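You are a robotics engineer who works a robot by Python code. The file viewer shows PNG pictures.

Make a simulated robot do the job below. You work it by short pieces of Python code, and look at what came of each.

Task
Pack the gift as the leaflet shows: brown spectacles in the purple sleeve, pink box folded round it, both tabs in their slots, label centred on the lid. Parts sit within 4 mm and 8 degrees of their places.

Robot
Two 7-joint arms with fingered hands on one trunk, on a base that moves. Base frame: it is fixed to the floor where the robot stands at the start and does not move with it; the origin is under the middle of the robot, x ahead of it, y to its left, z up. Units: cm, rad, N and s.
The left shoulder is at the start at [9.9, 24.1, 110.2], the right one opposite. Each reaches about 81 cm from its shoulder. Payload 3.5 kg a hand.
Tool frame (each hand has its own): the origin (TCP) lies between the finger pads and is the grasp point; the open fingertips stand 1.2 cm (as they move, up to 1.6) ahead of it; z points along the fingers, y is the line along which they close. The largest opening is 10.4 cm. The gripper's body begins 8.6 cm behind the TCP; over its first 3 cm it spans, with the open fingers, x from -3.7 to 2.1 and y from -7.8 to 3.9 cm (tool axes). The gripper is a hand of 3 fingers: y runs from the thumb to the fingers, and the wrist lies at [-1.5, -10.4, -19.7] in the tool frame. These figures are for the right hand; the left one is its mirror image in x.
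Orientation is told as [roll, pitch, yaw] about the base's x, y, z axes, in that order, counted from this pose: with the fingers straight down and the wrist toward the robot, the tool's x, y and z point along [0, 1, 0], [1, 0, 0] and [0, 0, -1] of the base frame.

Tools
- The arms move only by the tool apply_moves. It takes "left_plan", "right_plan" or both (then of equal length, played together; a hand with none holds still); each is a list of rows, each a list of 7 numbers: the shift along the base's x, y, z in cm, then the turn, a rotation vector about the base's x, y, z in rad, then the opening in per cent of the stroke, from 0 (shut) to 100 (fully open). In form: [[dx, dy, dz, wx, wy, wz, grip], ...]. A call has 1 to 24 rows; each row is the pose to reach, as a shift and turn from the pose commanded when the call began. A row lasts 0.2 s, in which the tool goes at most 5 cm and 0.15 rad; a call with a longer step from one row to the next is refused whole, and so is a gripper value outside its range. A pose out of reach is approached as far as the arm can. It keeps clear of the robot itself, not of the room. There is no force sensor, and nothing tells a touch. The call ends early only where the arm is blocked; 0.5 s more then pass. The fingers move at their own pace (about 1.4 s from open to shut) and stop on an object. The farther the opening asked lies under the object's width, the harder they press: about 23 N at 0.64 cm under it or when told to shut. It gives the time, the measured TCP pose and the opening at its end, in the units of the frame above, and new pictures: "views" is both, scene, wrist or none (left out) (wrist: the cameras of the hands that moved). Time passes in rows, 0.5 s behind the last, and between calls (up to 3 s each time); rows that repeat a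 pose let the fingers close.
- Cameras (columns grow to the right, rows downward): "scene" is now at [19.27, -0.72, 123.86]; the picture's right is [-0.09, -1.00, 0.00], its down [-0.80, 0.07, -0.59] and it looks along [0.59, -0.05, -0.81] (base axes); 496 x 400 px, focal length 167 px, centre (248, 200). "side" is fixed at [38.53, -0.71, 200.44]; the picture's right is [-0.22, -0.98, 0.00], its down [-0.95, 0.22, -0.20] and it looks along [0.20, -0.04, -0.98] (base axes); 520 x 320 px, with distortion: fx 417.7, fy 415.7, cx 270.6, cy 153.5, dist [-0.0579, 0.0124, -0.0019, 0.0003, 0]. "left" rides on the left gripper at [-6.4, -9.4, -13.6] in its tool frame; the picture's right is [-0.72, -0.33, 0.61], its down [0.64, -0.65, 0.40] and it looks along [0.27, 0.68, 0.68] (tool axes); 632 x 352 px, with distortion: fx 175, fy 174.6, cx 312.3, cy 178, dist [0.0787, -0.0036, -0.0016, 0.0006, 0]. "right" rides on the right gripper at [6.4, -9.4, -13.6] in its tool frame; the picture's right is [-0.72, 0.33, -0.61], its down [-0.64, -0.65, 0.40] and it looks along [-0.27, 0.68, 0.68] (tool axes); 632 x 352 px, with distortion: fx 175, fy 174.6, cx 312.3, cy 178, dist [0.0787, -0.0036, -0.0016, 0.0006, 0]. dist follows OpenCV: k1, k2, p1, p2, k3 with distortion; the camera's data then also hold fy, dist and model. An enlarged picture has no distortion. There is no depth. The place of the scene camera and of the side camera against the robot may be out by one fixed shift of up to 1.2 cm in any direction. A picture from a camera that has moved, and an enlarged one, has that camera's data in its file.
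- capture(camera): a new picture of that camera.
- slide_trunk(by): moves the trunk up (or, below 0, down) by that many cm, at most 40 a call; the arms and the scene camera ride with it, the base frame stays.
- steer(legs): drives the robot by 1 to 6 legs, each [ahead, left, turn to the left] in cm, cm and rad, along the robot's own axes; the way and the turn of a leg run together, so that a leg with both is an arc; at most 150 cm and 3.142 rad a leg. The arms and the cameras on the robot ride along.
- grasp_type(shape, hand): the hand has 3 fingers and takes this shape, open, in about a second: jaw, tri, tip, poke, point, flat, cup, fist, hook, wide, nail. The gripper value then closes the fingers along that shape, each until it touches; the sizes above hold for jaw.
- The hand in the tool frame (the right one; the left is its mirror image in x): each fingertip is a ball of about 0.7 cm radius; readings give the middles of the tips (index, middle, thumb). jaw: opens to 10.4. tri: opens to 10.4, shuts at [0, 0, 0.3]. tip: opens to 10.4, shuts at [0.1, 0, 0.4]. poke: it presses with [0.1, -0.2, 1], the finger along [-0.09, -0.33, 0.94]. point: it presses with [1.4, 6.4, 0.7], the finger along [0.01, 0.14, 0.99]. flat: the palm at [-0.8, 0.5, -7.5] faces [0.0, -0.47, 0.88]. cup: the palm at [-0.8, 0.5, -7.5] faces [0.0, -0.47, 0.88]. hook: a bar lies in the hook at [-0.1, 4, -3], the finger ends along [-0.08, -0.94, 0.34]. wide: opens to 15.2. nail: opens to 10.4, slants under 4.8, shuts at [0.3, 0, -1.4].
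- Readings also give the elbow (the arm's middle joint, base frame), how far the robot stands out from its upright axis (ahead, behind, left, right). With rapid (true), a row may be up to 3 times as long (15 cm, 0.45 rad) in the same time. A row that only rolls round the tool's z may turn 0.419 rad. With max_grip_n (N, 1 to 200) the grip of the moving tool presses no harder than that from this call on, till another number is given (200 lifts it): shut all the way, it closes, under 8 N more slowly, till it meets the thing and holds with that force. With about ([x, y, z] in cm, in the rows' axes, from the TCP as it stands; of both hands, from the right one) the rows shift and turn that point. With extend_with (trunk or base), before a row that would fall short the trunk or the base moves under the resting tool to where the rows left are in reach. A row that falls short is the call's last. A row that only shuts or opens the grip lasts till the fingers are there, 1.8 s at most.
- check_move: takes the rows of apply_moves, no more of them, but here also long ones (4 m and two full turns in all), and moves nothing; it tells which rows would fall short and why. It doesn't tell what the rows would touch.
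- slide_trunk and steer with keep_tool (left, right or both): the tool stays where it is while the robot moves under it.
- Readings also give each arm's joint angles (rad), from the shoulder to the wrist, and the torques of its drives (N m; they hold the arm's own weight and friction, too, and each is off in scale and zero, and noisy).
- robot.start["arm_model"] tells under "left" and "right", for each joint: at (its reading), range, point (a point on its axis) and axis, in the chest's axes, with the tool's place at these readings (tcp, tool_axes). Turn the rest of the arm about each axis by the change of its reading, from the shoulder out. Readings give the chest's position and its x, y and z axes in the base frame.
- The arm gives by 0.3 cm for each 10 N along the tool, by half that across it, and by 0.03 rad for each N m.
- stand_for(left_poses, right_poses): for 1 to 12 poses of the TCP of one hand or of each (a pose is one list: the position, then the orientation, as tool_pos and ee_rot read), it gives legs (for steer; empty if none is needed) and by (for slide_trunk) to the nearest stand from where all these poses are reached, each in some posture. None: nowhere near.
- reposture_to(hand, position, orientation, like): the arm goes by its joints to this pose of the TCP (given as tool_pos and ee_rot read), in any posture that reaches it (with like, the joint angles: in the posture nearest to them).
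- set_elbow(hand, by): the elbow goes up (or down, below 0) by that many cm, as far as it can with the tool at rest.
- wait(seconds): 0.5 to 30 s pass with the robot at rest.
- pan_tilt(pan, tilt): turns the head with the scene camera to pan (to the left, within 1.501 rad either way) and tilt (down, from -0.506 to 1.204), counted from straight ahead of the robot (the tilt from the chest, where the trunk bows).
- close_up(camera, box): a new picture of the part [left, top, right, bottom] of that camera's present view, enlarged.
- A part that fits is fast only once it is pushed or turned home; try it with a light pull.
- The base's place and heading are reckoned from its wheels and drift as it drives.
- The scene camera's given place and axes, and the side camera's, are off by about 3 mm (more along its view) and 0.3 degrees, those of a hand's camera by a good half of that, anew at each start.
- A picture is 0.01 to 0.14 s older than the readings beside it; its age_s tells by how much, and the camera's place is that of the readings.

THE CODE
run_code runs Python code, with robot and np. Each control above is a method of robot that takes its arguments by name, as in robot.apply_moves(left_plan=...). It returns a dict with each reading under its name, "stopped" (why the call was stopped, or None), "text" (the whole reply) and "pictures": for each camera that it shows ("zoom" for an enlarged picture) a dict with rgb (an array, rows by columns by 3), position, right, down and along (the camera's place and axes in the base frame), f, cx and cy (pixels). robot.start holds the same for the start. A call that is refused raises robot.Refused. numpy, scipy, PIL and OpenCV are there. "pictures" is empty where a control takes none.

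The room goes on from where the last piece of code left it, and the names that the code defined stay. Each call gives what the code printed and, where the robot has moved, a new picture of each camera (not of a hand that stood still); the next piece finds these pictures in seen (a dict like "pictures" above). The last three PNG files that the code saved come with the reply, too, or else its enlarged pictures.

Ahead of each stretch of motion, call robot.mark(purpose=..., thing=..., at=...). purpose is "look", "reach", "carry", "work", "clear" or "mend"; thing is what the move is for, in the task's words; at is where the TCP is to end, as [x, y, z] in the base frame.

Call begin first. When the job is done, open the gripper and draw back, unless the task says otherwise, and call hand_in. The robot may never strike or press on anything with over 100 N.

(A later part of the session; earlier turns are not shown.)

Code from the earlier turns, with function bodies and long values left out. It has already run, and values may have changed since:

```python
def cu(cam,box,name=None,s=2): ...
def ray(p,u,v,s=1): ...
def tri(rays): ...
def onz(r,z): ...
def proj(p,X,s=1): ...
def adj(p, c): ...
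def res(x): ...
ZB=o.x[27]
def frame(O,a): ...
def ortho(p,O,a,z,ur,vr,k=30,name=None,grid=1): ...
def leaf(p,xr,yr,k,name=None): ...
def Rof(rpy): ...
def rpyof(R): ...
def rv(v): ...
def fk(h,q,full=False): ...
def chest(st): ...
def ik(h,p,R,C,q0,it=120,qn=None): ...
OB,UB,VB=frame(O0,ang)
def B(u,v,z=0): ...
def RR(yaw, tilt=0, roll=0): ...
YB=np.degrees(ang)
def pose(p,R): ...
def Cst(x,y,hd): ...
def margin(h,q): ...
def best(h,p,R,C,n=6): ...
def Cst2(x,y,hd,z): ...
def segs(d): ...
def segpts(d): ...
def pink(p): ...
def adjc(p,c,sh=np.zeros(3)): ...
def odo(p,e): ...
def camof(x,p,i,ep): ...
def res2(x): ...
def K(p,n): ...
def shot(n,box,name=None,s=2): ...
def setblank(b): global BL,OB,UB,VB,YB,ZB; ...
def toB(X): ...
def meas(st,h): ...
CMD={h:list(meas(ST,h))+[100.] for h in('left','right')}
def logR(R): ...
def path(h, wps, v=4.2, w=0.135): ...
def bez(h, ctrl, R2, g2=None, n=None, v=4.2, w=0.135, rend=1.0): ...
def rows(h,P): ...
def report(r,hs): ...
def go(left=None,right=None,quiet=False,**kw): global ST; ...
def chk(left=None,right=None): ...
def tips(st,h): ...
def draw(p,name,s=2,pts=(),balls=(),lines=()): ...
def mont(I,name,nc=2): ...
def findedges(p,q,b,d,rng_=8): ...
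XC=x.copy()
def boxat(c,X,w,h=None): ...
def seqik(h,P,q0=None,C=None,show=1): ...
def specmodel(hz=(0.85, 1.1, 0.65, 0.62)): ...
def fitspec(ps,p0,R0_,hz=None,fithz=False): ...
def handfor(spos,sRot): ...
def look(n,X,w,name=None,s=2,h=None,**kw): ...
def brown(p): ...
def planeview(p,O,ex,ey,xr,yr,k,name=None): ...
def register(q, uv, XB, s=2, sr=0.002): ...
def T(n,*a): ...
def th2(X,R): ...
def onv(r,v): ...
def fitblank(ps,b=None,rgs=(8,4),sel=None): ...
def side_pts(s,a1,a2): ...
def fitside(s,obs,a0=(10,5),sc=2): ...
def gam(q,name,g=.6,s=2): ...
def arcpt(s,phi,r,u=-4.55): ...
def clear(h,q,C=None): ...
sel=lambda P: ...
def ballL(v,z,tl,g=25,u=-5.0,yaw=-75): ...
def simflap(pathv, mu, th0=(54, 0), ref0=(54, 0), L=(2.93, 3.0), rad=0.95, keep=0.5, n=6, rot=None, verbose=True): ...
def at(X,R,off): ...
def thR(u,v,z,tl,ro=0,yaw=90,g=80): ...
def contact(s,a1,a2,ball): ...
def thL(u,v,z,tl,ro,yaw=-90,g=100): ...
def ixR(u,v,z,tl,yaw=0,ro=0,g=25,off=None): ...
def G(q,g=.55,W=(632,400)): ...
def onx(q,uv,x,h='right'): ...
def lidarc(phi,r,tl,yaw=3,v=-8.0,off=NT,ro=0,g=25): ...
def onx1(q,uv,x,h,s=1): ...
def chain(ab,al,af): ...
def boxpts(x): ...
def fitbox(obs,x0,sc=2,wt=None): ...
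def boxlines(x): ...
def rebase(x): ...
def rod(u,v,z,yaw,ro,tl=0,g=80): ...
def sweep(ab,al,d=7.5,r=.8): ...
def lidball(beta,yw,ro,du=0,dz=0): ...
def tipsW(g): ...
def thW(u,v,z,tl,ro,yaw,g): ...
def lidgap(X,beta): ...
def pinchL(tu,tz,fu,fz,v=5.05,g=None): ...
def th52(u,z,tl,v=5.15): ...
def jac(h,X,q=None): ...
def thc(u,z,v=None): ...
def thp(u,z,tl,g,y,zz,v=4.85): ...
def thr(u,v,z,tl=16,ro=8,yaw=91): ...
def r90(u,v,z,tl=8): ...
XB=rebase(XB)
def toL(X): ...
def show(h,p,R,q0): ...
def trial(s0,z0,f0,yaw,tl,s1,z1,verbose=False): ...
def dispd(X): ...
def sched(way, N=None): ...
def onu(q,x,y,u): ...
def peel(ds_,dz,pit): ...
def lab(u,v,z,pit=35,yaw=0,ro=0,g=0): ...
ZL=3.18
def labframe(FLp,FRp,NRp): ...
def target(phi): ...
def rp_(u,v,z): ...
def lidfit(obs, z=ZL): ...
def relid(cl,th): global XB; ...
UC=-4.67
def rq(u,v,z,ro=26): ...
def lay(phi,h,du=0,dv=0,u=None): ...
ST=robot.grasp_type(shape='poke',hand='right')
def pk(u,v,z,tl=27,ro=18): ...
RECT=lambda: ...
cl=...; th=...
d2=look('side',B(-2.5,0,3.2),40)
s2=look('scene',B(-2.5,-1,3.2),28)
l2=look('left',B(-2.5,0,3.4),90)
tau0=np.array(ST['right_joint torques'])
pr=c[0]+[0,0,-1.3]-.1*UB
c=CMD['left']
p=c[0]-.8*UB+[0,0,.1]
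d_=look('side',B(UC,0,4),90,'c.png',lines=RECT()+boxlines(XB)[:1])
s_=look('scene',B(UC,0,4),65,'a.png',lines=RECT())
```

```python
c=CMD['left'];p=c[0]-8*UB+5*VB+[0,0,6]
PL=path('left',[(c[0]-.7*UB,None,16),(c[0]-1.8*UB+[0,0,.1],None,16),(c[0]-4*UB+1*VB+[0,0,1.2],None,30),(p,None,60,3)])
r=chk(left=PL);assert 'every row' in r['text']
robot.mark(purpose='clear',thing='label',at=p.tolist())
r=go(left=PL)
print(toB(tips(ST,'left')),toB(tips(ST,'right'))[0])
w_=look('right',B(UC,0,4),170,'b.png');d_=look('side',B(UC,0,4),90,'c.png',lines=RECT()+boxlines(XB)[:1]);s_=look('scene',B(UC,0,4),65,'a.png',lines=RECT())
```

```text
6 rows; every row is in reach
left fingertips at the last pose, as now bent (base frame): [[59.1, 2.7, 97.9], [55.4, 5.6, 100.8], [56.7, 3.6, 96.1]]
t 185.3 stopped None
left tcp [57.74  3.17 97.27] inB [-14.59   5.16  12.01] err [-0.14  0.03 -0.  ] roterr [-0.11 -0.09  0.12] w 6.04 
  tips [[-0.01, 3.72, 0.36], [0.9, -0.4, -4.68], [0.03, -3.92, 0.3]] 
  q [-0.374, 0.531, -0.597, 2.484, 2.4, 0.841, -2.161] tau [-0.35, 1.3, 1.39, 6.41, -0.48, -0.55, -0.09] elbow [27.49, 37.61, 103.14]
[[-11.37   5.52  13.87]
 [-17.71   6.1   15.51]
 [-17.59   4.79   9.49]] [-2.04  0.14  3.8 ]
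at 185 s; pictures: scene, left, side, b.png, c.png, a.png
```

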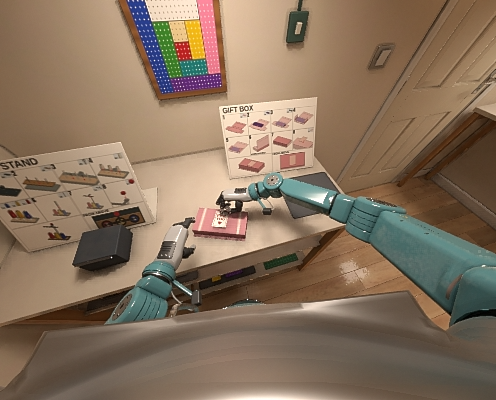

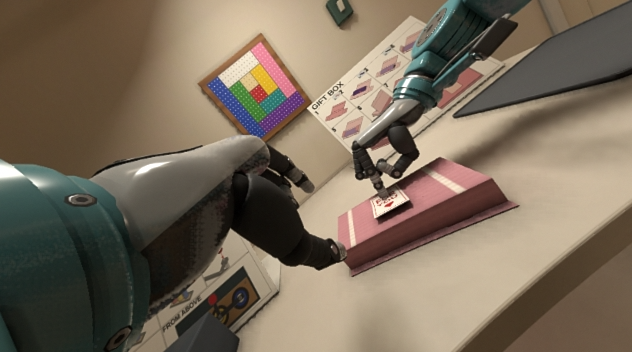

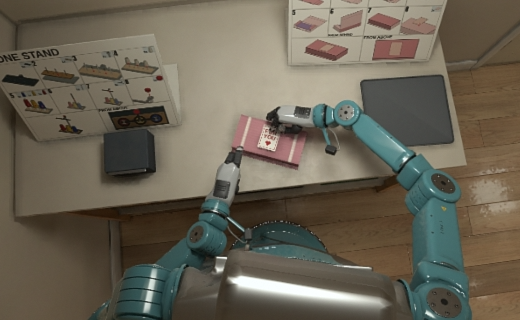

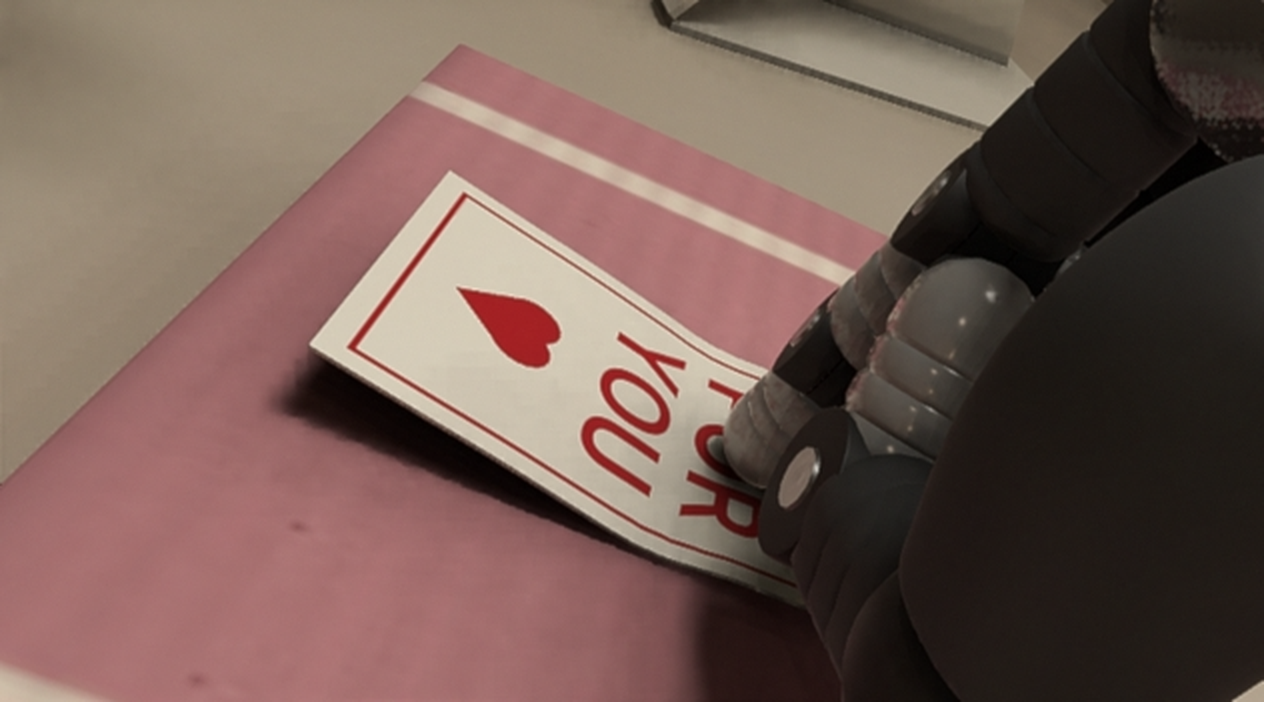

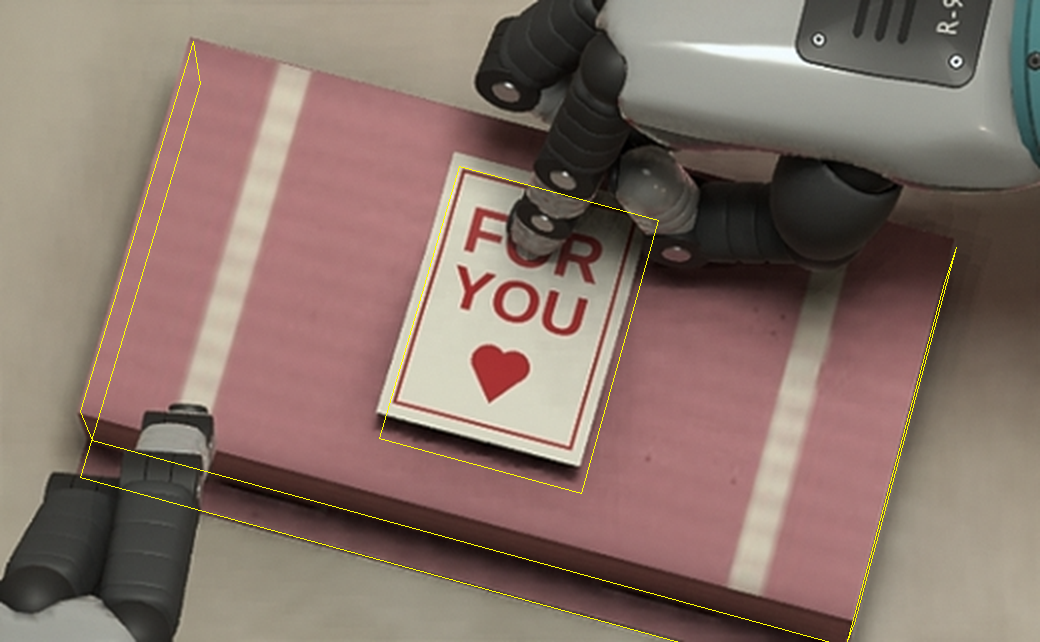

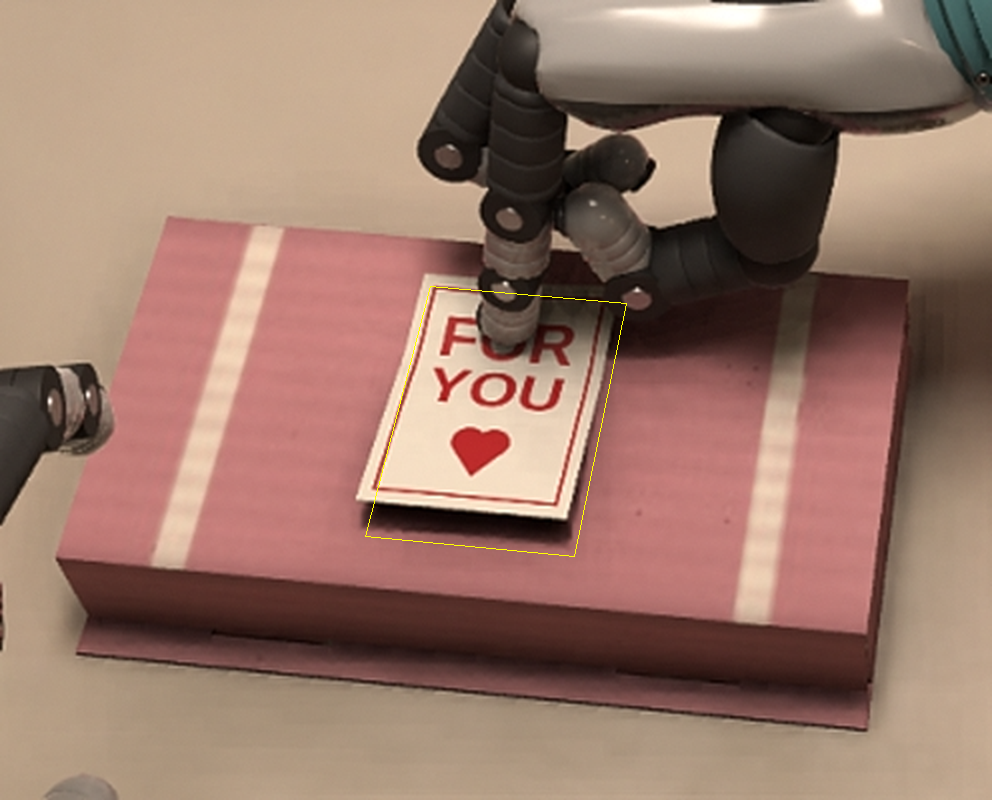

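```python
cl,th=lidfit([(s_,dict(Lh1=(167,215),Rh1=(909,280),Rh2=(868,634),Lh2=(56,557))),(d_,dict(Lh1=(191,37),Rh1=(954,240),Rh2=(851,622),Lh2=(78,412)))]);relid(cl,th)
l_=look('left',B(UC,0,3.5),100,'c.png',lines=RECT())
print('FL',toB(onz(ray(s_,426,273,2),ZB+ZL+.06)),toB(onz(ray(d_,453,152,2),ZB+ZL+.06)))
T('NL',(s_,356,499),(d_,375,412),(w_,450,171));T('NR',(s_,568,518),(d_,579,466),(w_,309,346))
d2=look('side',B(-4,0,3.2),50,'a.png',lines=RECT());s2=look('scene',B(-4.5,0,3.2),32,'b.png',lines=RECT())
```

```text
lid centre [-4.6   0.07] yaw 0.23 res [[0.02, 0.03], [0.01, 0.02], [0.04, -0.03], [0.01, -0.04], [-0.0, -0.01], [-0.02, 0.0], [-0.04, 0.04], [-0.01, -0.01]]
origin [68.24 -8.24 85.26] -28.063887041761404
FL [-0.89  2.59  3.24] [-0.94  2.65  3.24]
NL [-7.85  2.61  4.1 ] [0.09 0.04 0.12]
NR [-7.83 -2.43  4.08] [0.1  0.05 0.14]
at 185 s; pictures: c.png, a.png, b.png
```

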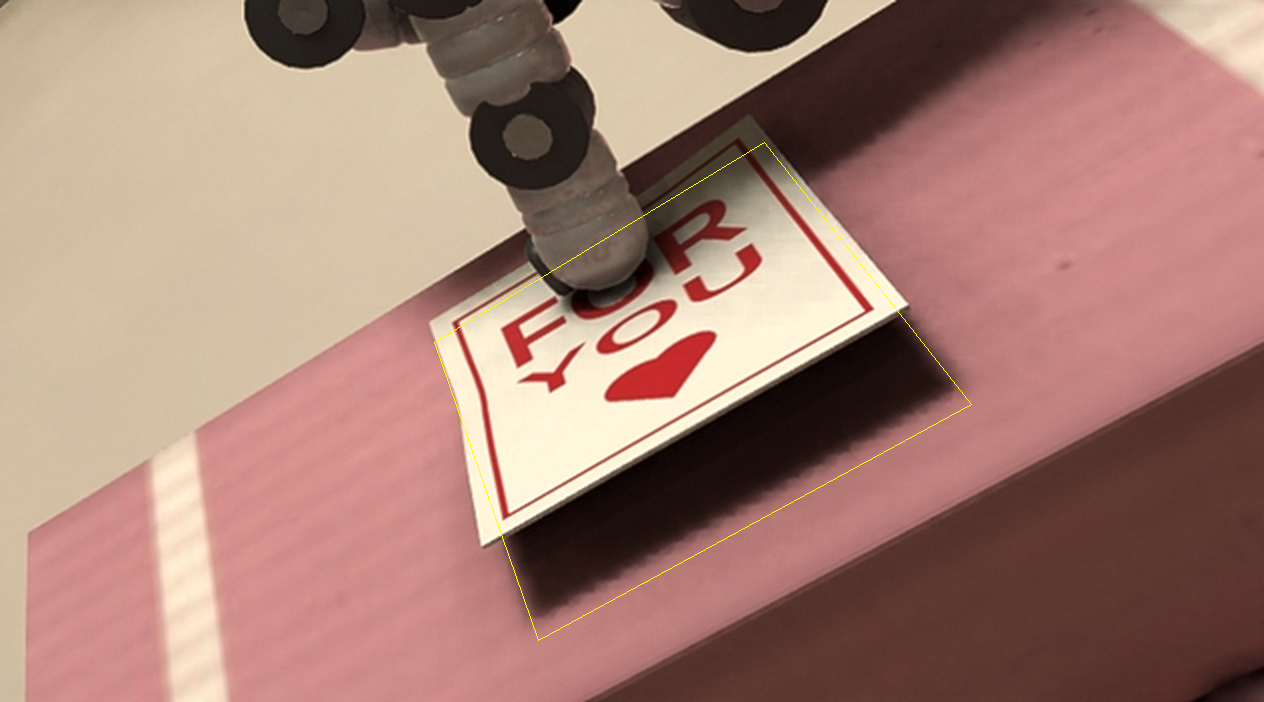

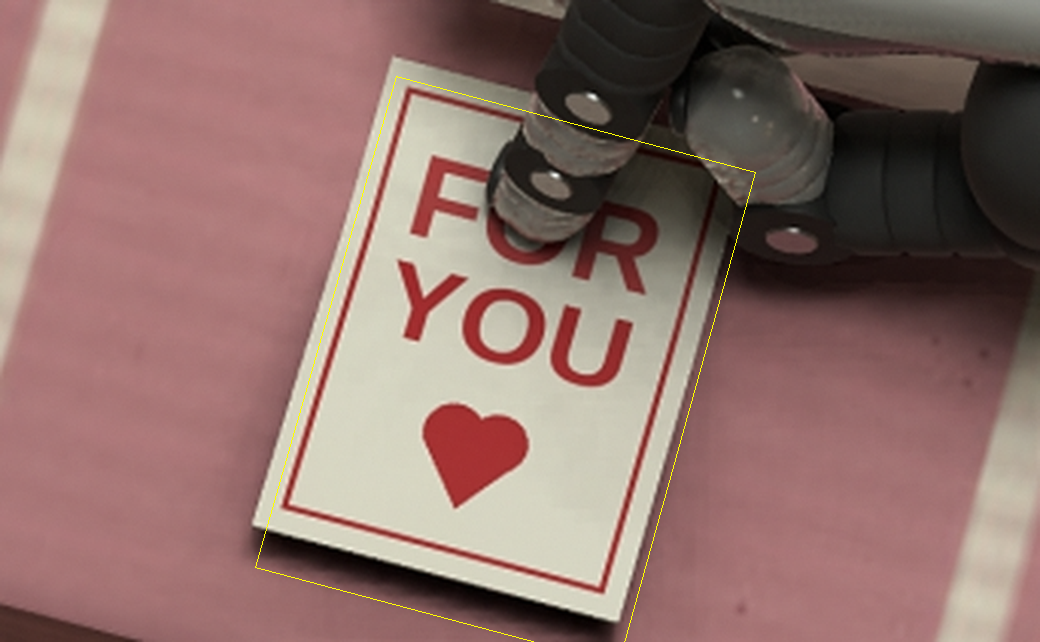

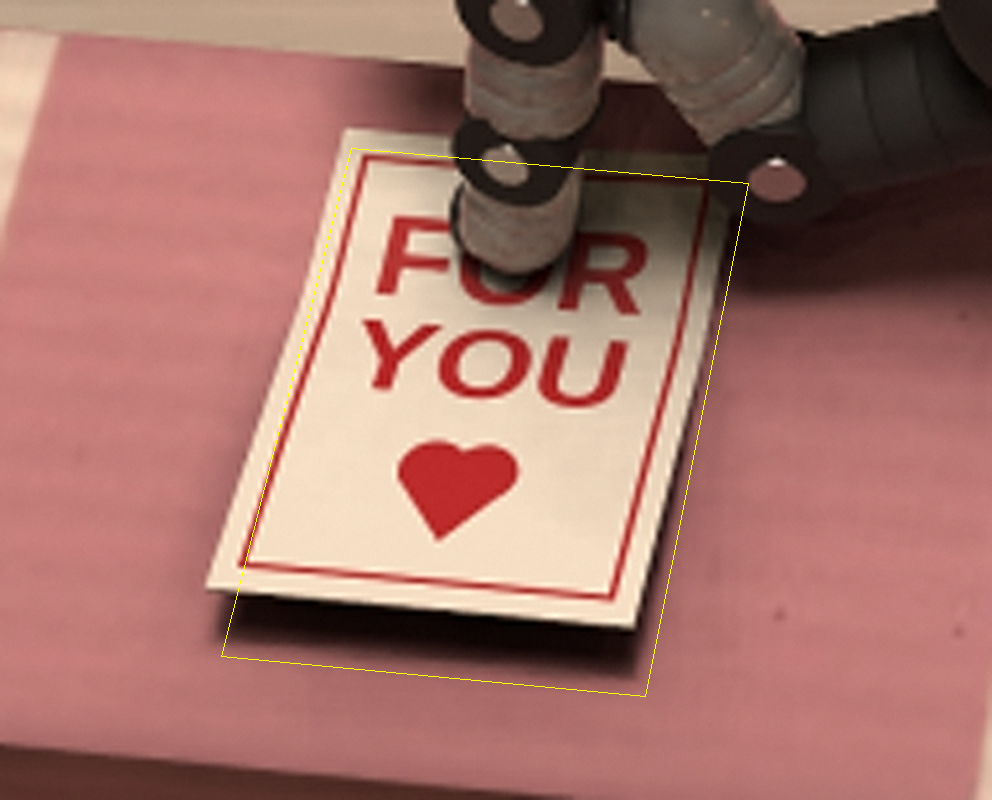

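```python
def dab(u,v,up=4.75,dn=3.3): return [pk(u,v,up,27,14)+(1,),pk(u,v,dn,27,14)+(2,),pk(u,v,dn,27,14)+(1,),pk(u,v,up,27,14)+(2,)]
c=CMD['right']
PR=path('right',[(c[0]+[0,0,1.8],None,100,2)]+dab(-4.6,.15,5.1)+dab(-6.95,.15,5.1))
robot.mark(purpose='work',thing='press the label flat on the lid',at=PR[-1][0].tolist())
r=go(right=PR)
l_=look('left',B(UC,0,3.5),100,'c.png',lines=RECT());w_=look('right',B(UC,0,3.5),170,'b.png');s_=look('scene',B(UC,0,3.2),65,'a.png',lines=RECT())
```

```text
t 188.5 stopped None
right tcp [62.27 -5.12 90.61] inB [-6.74 -0.06  5.35] err [-0.07 -0.05  0.08] roterr [0.23 0.04 0.03] w 0.0 
  tips [[0.14, 0.11, 0.28], [-0.88, -0.41, -4.7], [0.6, -0.31, -4.09]] 
  q [0.962, 0.431, -1.445, 1.457, 2.026, -0.473, -0.935] tau [11.55, -0.44, 4.91, 2.8, 0.4, 0.35, 0.03] elbow [37.3, -40.38, 110.79]
at 189 s; pictures: scene, right, side, c.png, b.png, a.png
```

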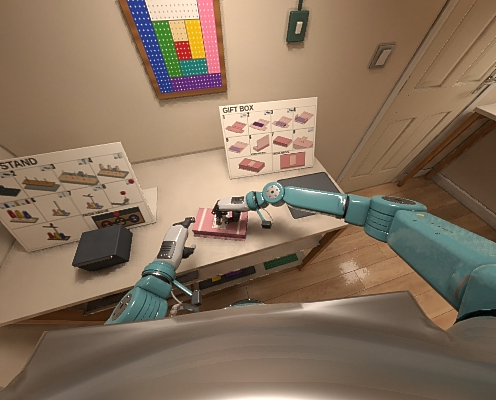

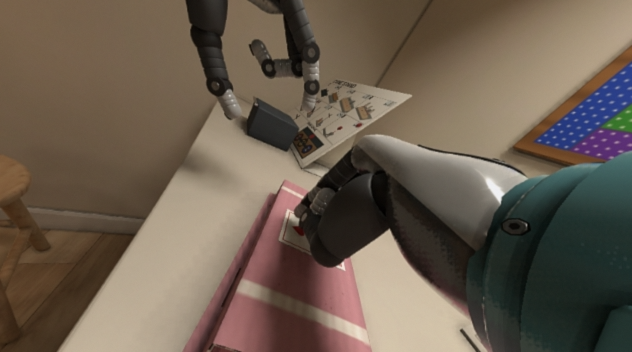

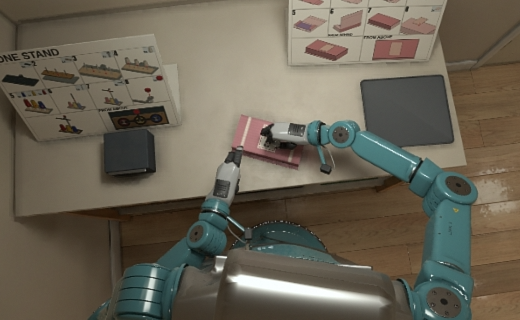

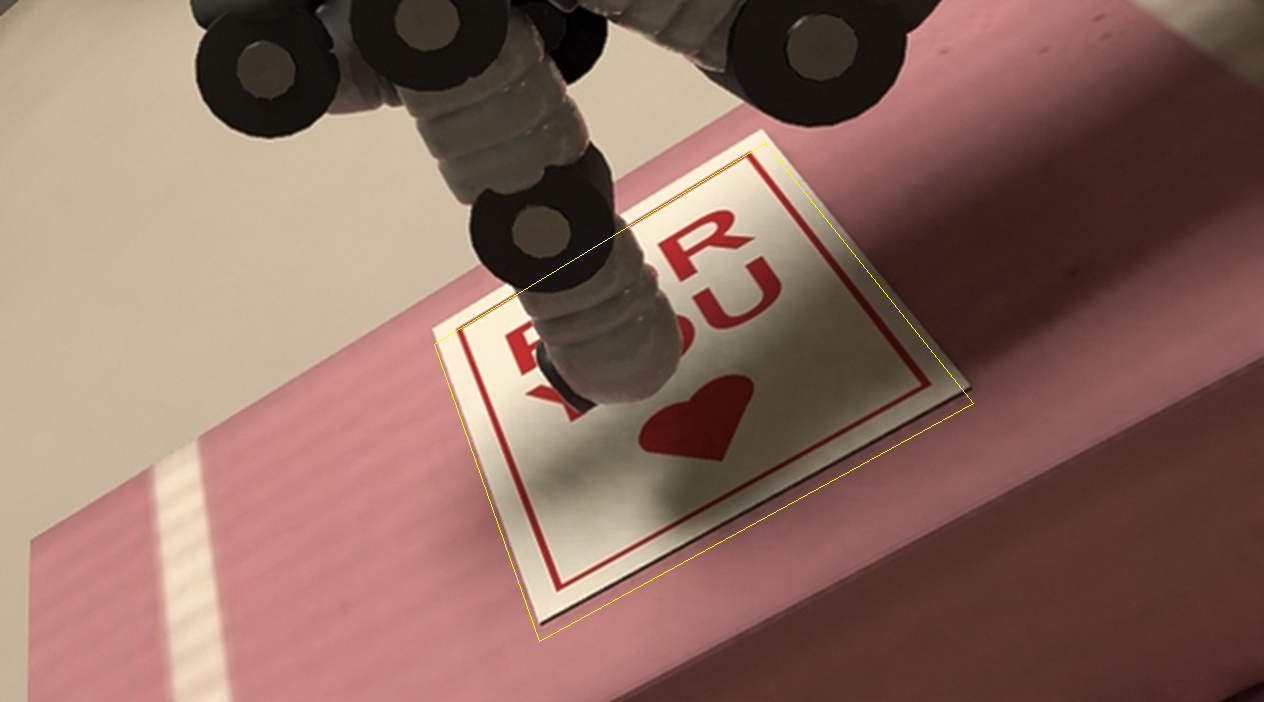

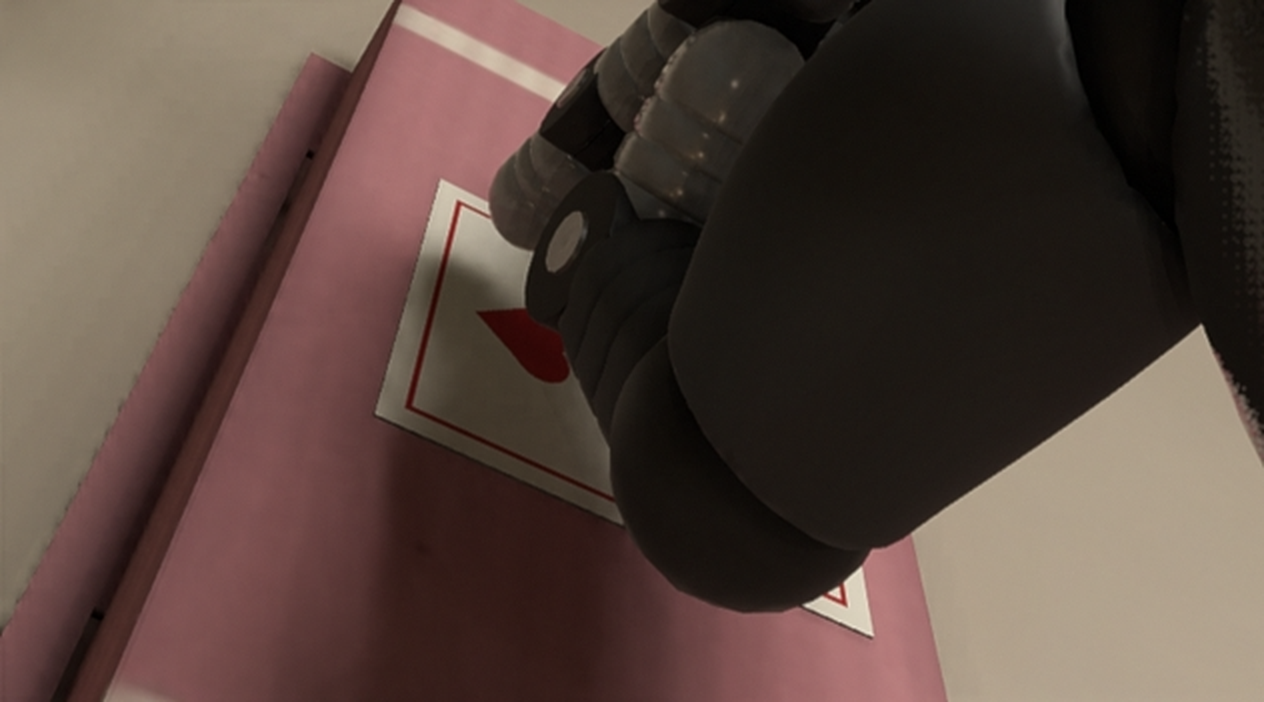

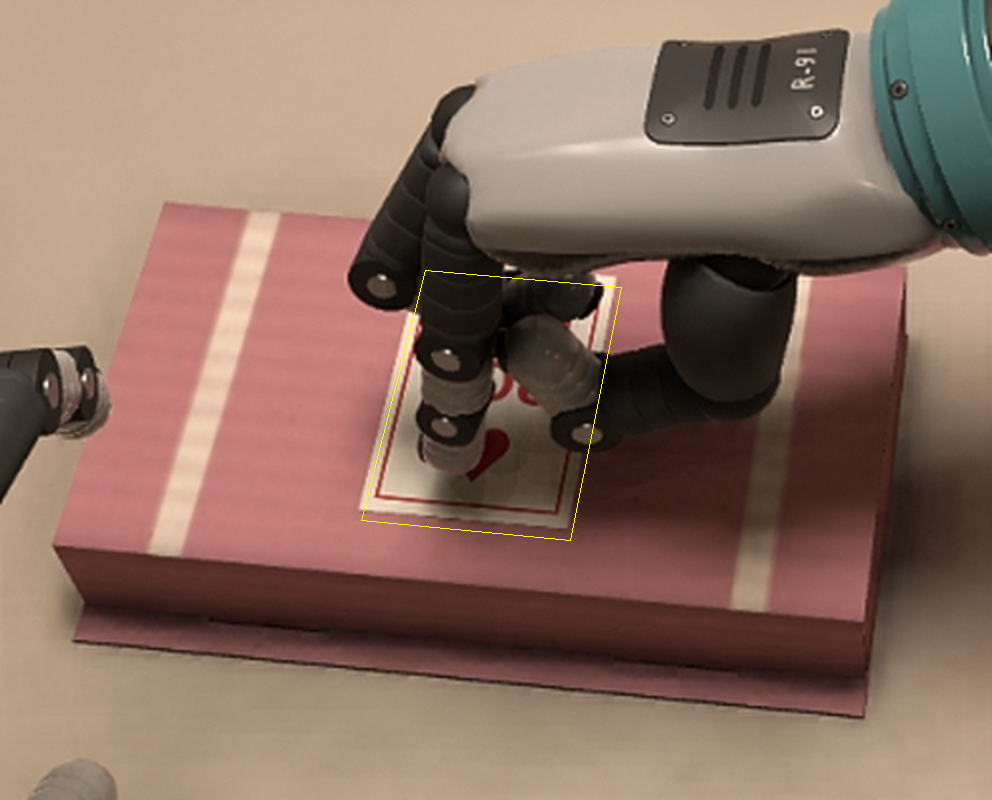

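```python
def dab2(u,v): return [pk(u,v,4.55,27,14)+(1,),pk(u,v,3.25,27,14)+(2,),pk(u,v,3.25,27,14)+(1,),pk(u,v,4.6,27,14)+(1,)]
W=[]
for u,v in((-6.95,1.8),(-4.6,1.8),(-2.3,1.8),(-2.3,-1.5),(-4.6,-1.5),(-6.95,-1.5)): W+=dab2(u,v)
PR=path('right',W)
robot.mark(purpose='work',thing='press the label flat on the lid',at=PR[-1][0].tolist())
go(right=PR[:15],quiet=True);go(right=PR[15:],quiet=True)
Pe=pk(-5,-17,13,15,8)
robot.mark(purpose='clear',thing='pink box with its label',at=Pe[0].tolist())
c=CMD['right'];r=go(right=bez('right',[c[0]+[0,0,6],Pe[0]],Pe[1],100))
s_=look('scene',B(UC,0,3.2),65,'a.png');d_=look('side',B(UC,0,2.5),100,'b.png');w_=look('right',B(UC,-5,2),150,'c.png')
```

```text
t 196.9 stopped None
right tcp [ 56.04 -20.89  98.5 ] inB [ -4.82 -16.9   13.24] err [0.04 0.18 0.02] roterr [ 0.38 -0.12 -0.1 ] w 0.0 
  tips [[0.22, 0.03, 0.33], [-0.88, -0.41, -4.7], [0.6, -0.31, -4.09]] 
  q [1.244, 0.951, -1.536, 1.904, 1.962, -0.649, -0.752] tau [10.34, 1.27, 5.56, 1.31, 0.5, 0.44, 0.03] elbow [29.81, -51.52, 120.75]
at 197 s; pictures: scene, right, side, a.png, b.png, c.png
```

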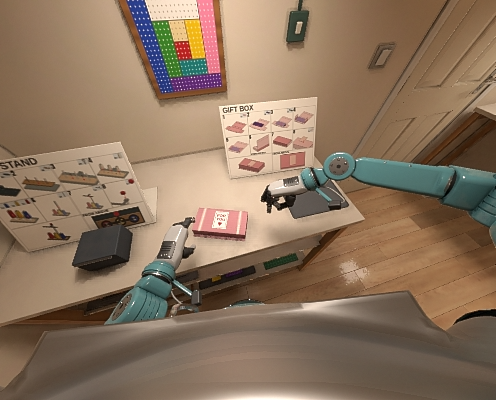

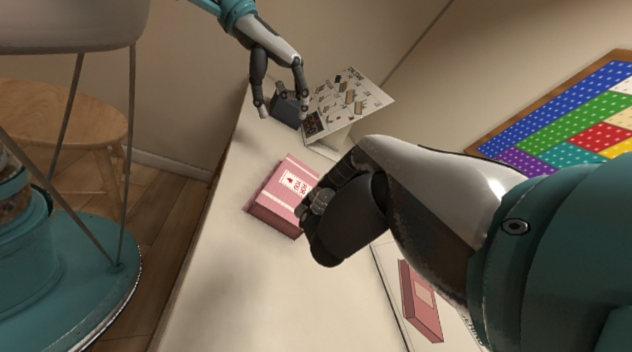

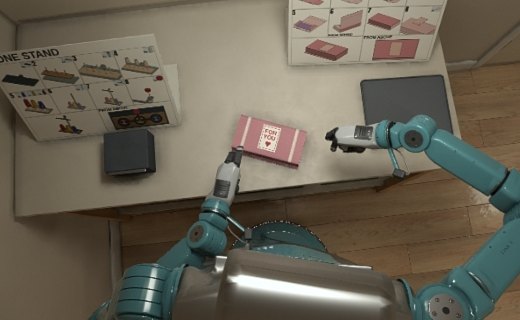

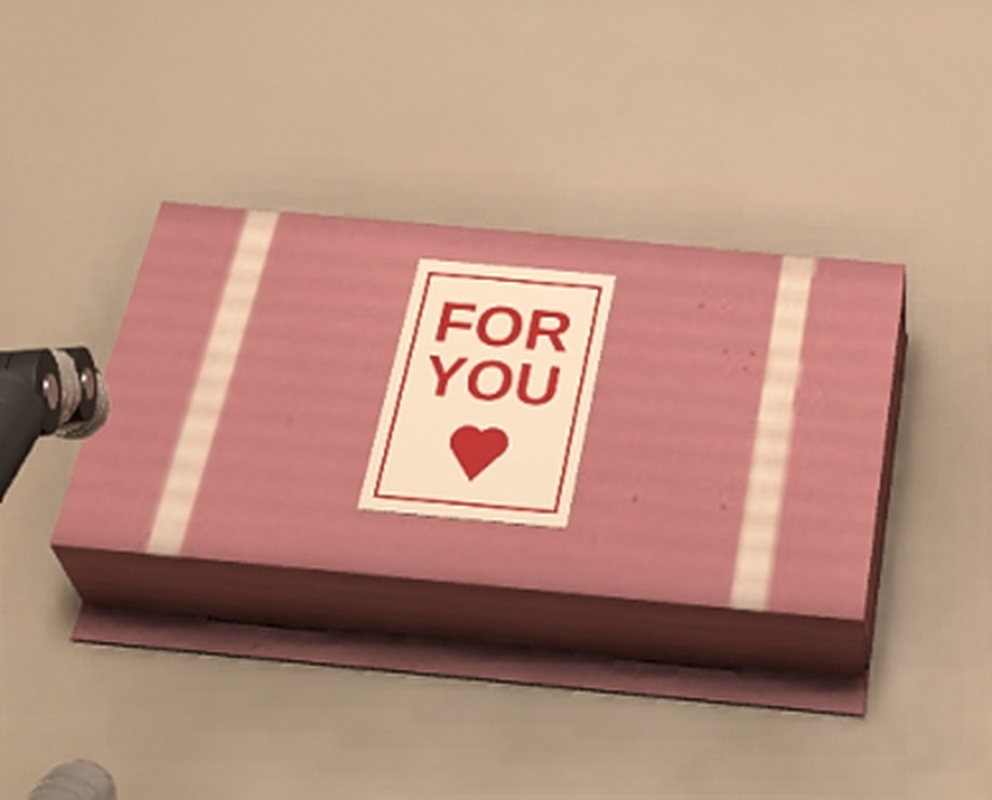

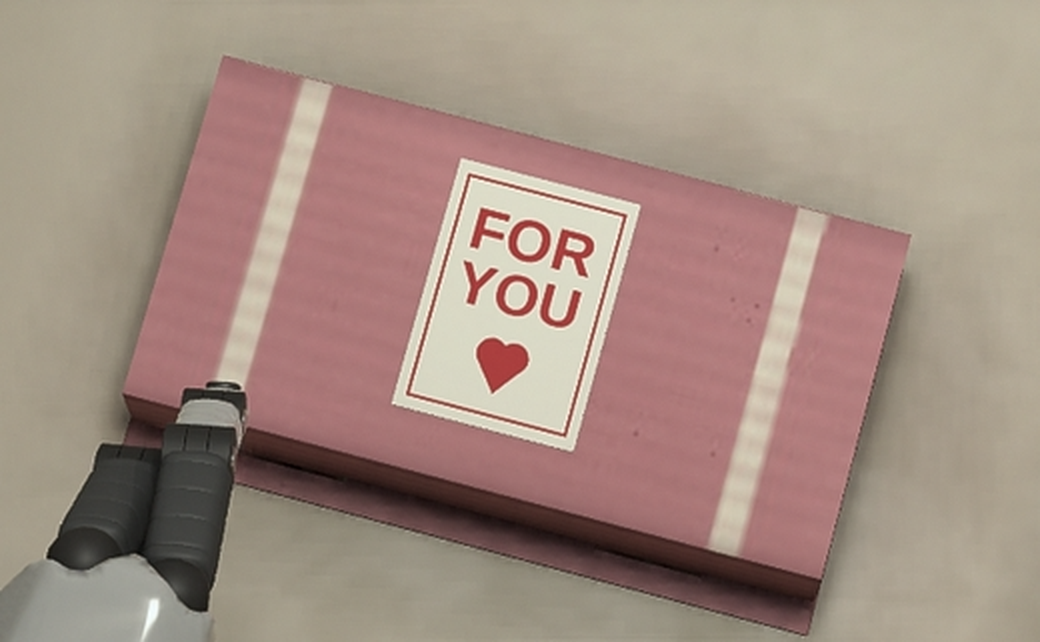

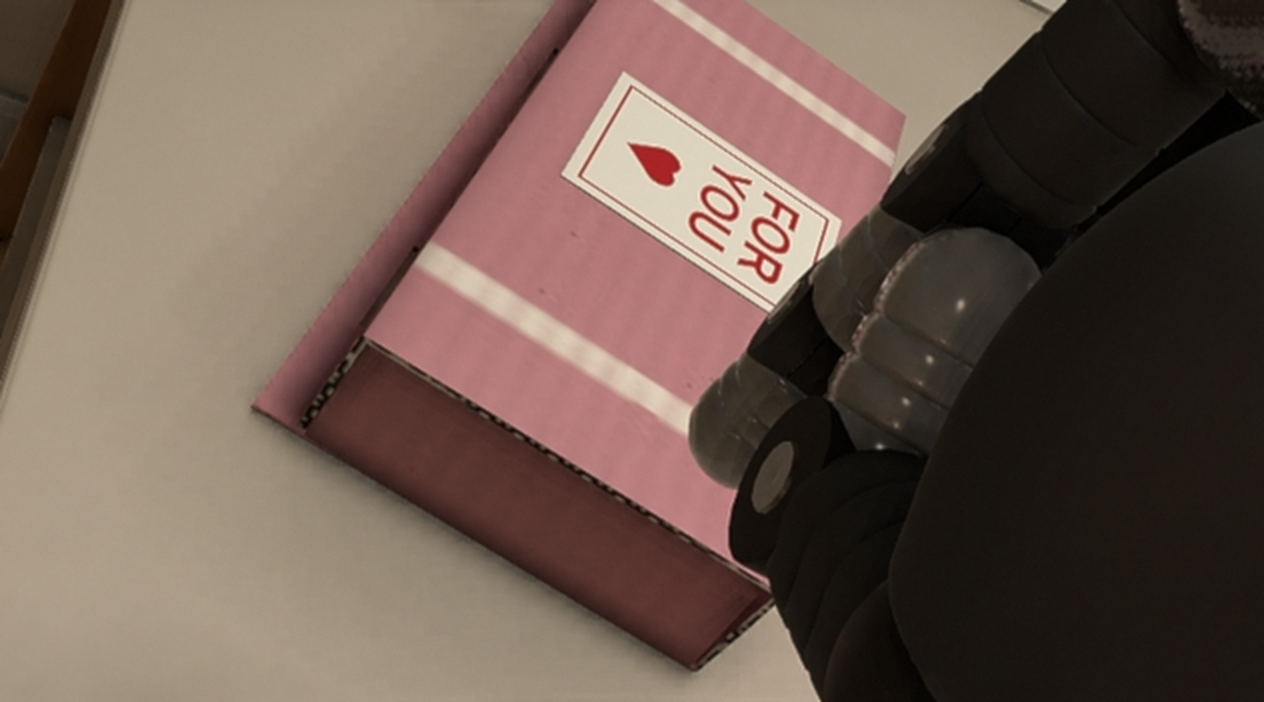

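```python
cl,th=lidfit([(s_,dict(Lh1=(162,201),Rh1=(906,265),Rh2=(864,619),Lh2=(51,544))),(d_,dict(Lh1=(223,55),Rh1=(911,235),Rh2=(820,581),Lh2=(123,393)))]);relid(cl,th)
for q,P in((s_,[(420,258),(616,275),(566,528),(358,508)]),(d_,[(461,158),(641,205),(573,452),(391,404)])):
    Q=np.array([toB(onz(ray(q,*uv,2),ZB+ZL+.05)) for uv in P]);d=Q[0]+Q[1]-Q[2]-Q[3];print('label centre off',(Q.mean(0)[:2]-[UC,0]).round(2),'yaw',np.degrees(np.arctan2(d[1],d[0])).round(1))
print('box origin now',B(0,0,0),YB,'start',XC[30:33])
l_=look('left',B(-9.5,0,.5),170,'a.png');gam(l_,'a.png',.5)
l2=look('left',B(-9.5,5,.2),50,'b.png');gam(l2,'b.png',.45)
w2=look('right',B(-3,-9.6,1.5),70,'c.png');gam(w2,'c.png',.5)
```

```text
lid centre [-4.65  0.04] yaw 0.16 res [[0.02, 0.02], [0.0, 0.01], [0.05, 0.0], [0.02, -0.03], [-0.01, -0.0], [-0.0, 0.01], [-0.07, 0.01], [-0.01, -0.02]]
origin [68.29 -8.2  85.26] -27.908548596735155
label centre off [0.29 0.13] yaw 0.2
label centre off [0.22 0.11] yaw 0.0
box origin now [68.29 -8.2  85.26] -27.908548596735155 start [67.98 -8.92 -0.45]
at 197 s; pictures: a.png, b.png, c.png
```

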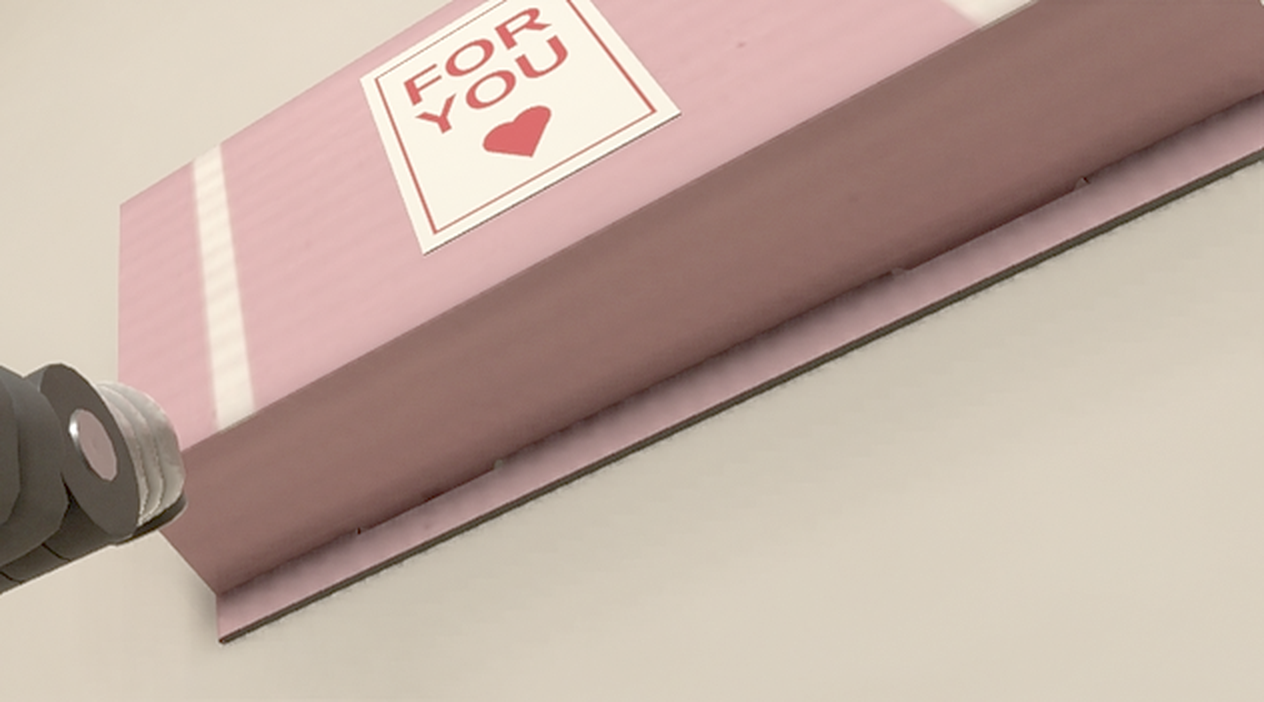

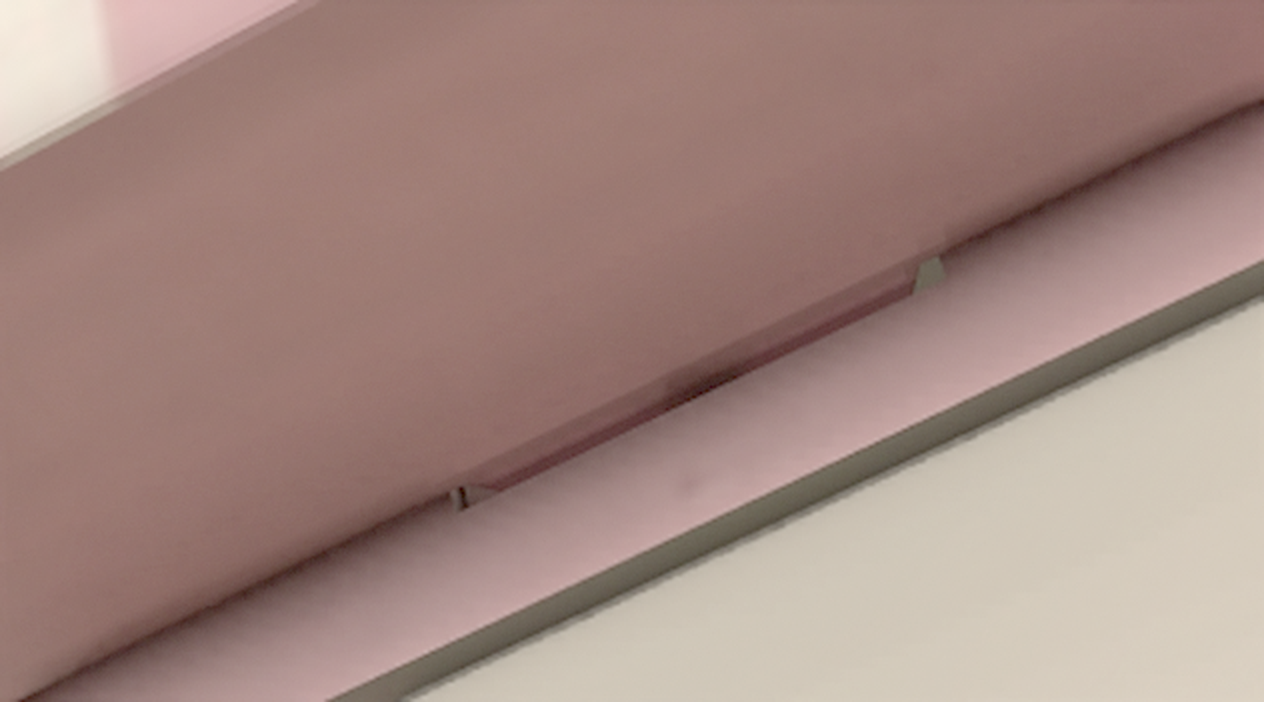

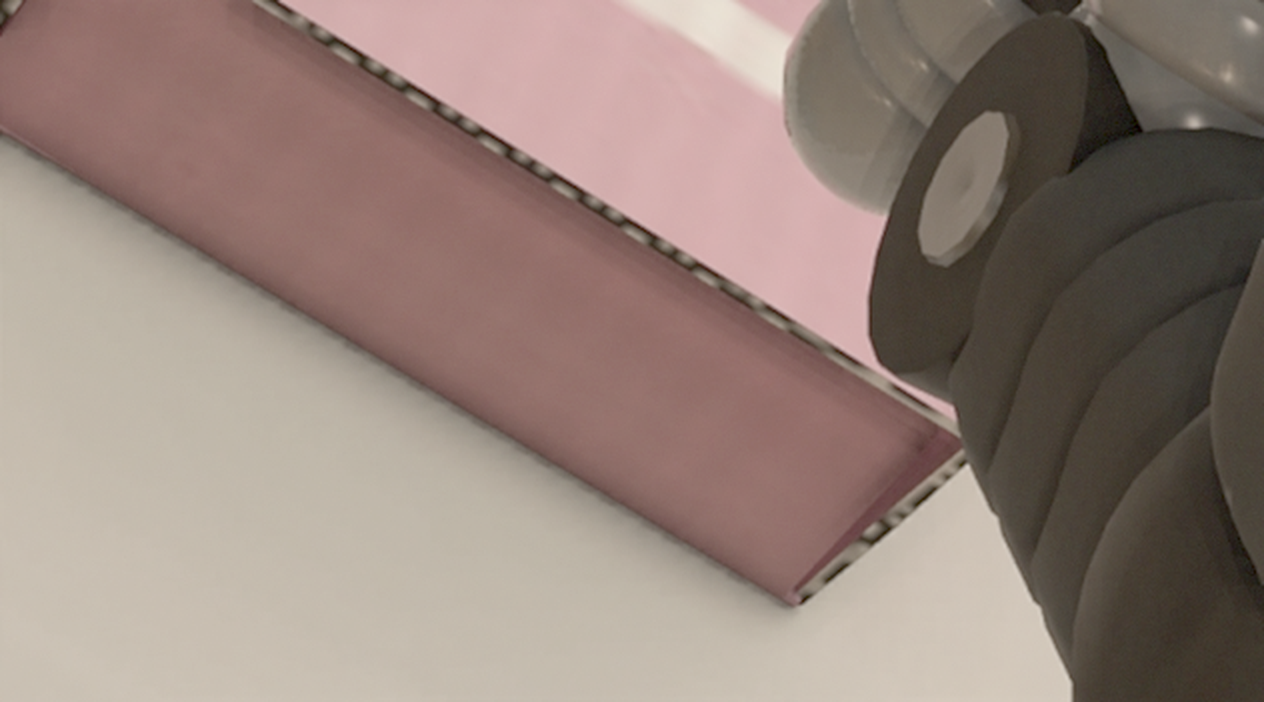

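```python
robot.mark(purpose='clear',thing='pink box with its label',at=CMD['right'][0].tolist())
ST=robot.grasp_type(shape='jaw',hand='right');print(ST['right_gripper_width'],ST['left_gripper_width'],toB(tips(ST,'right')),toB(tips(ST,'left')))
s_=look('scene',B(UC,0,2),65,'a.png');w_=look('right',B(UC,-5,2),150,'b.png')
```

```text
9.59 6.14 [[ -5.29 -11.74  14.33]
 [ -3.66 -11.7   14.  ]
 [ -5.03 -22.35  11.5 ]] [[-11.34   5.63  13.77]
 [-17.67   6.25  15.41]
 [-17.56   4.94   9.4 ]]
at 199 s; pictures: scene, right, side, a.png, b.png
```

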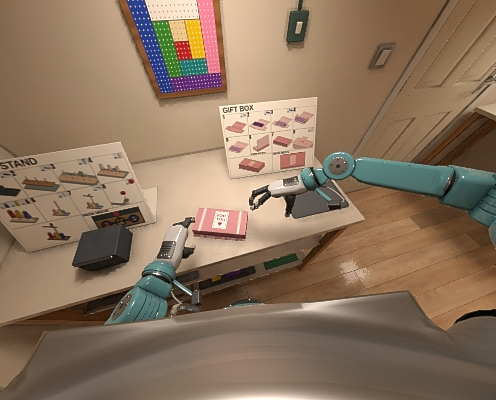

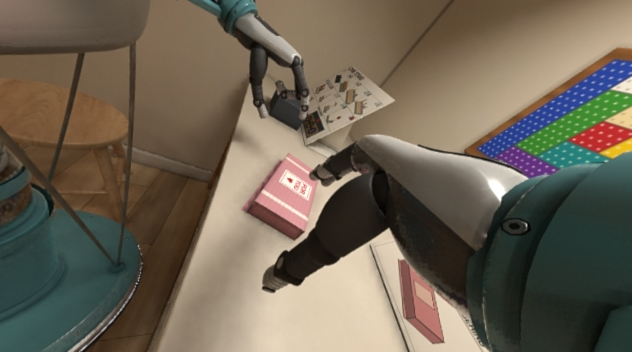

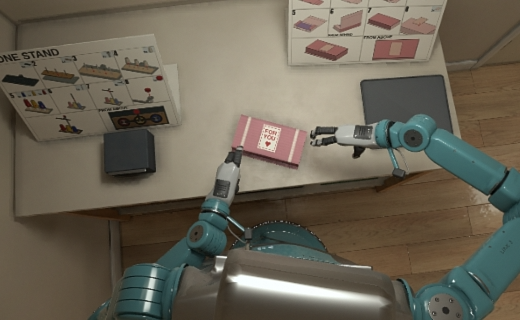

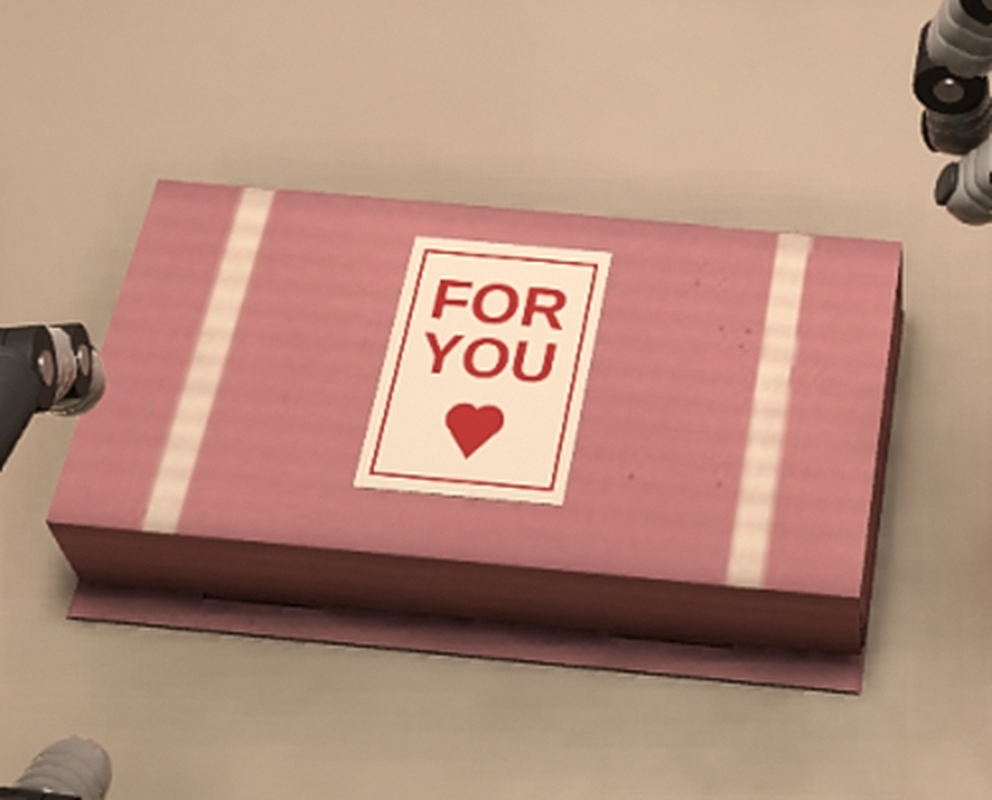

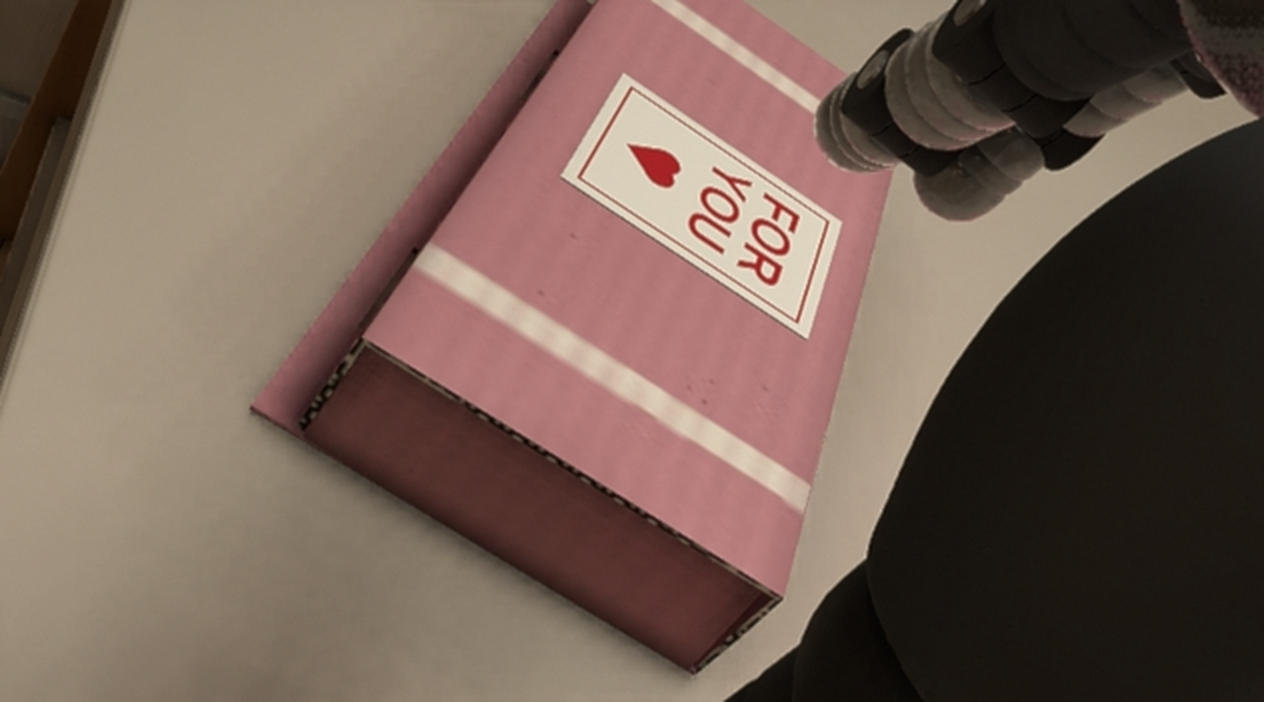

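Request:
hand_in()

```text
Handed in.
```

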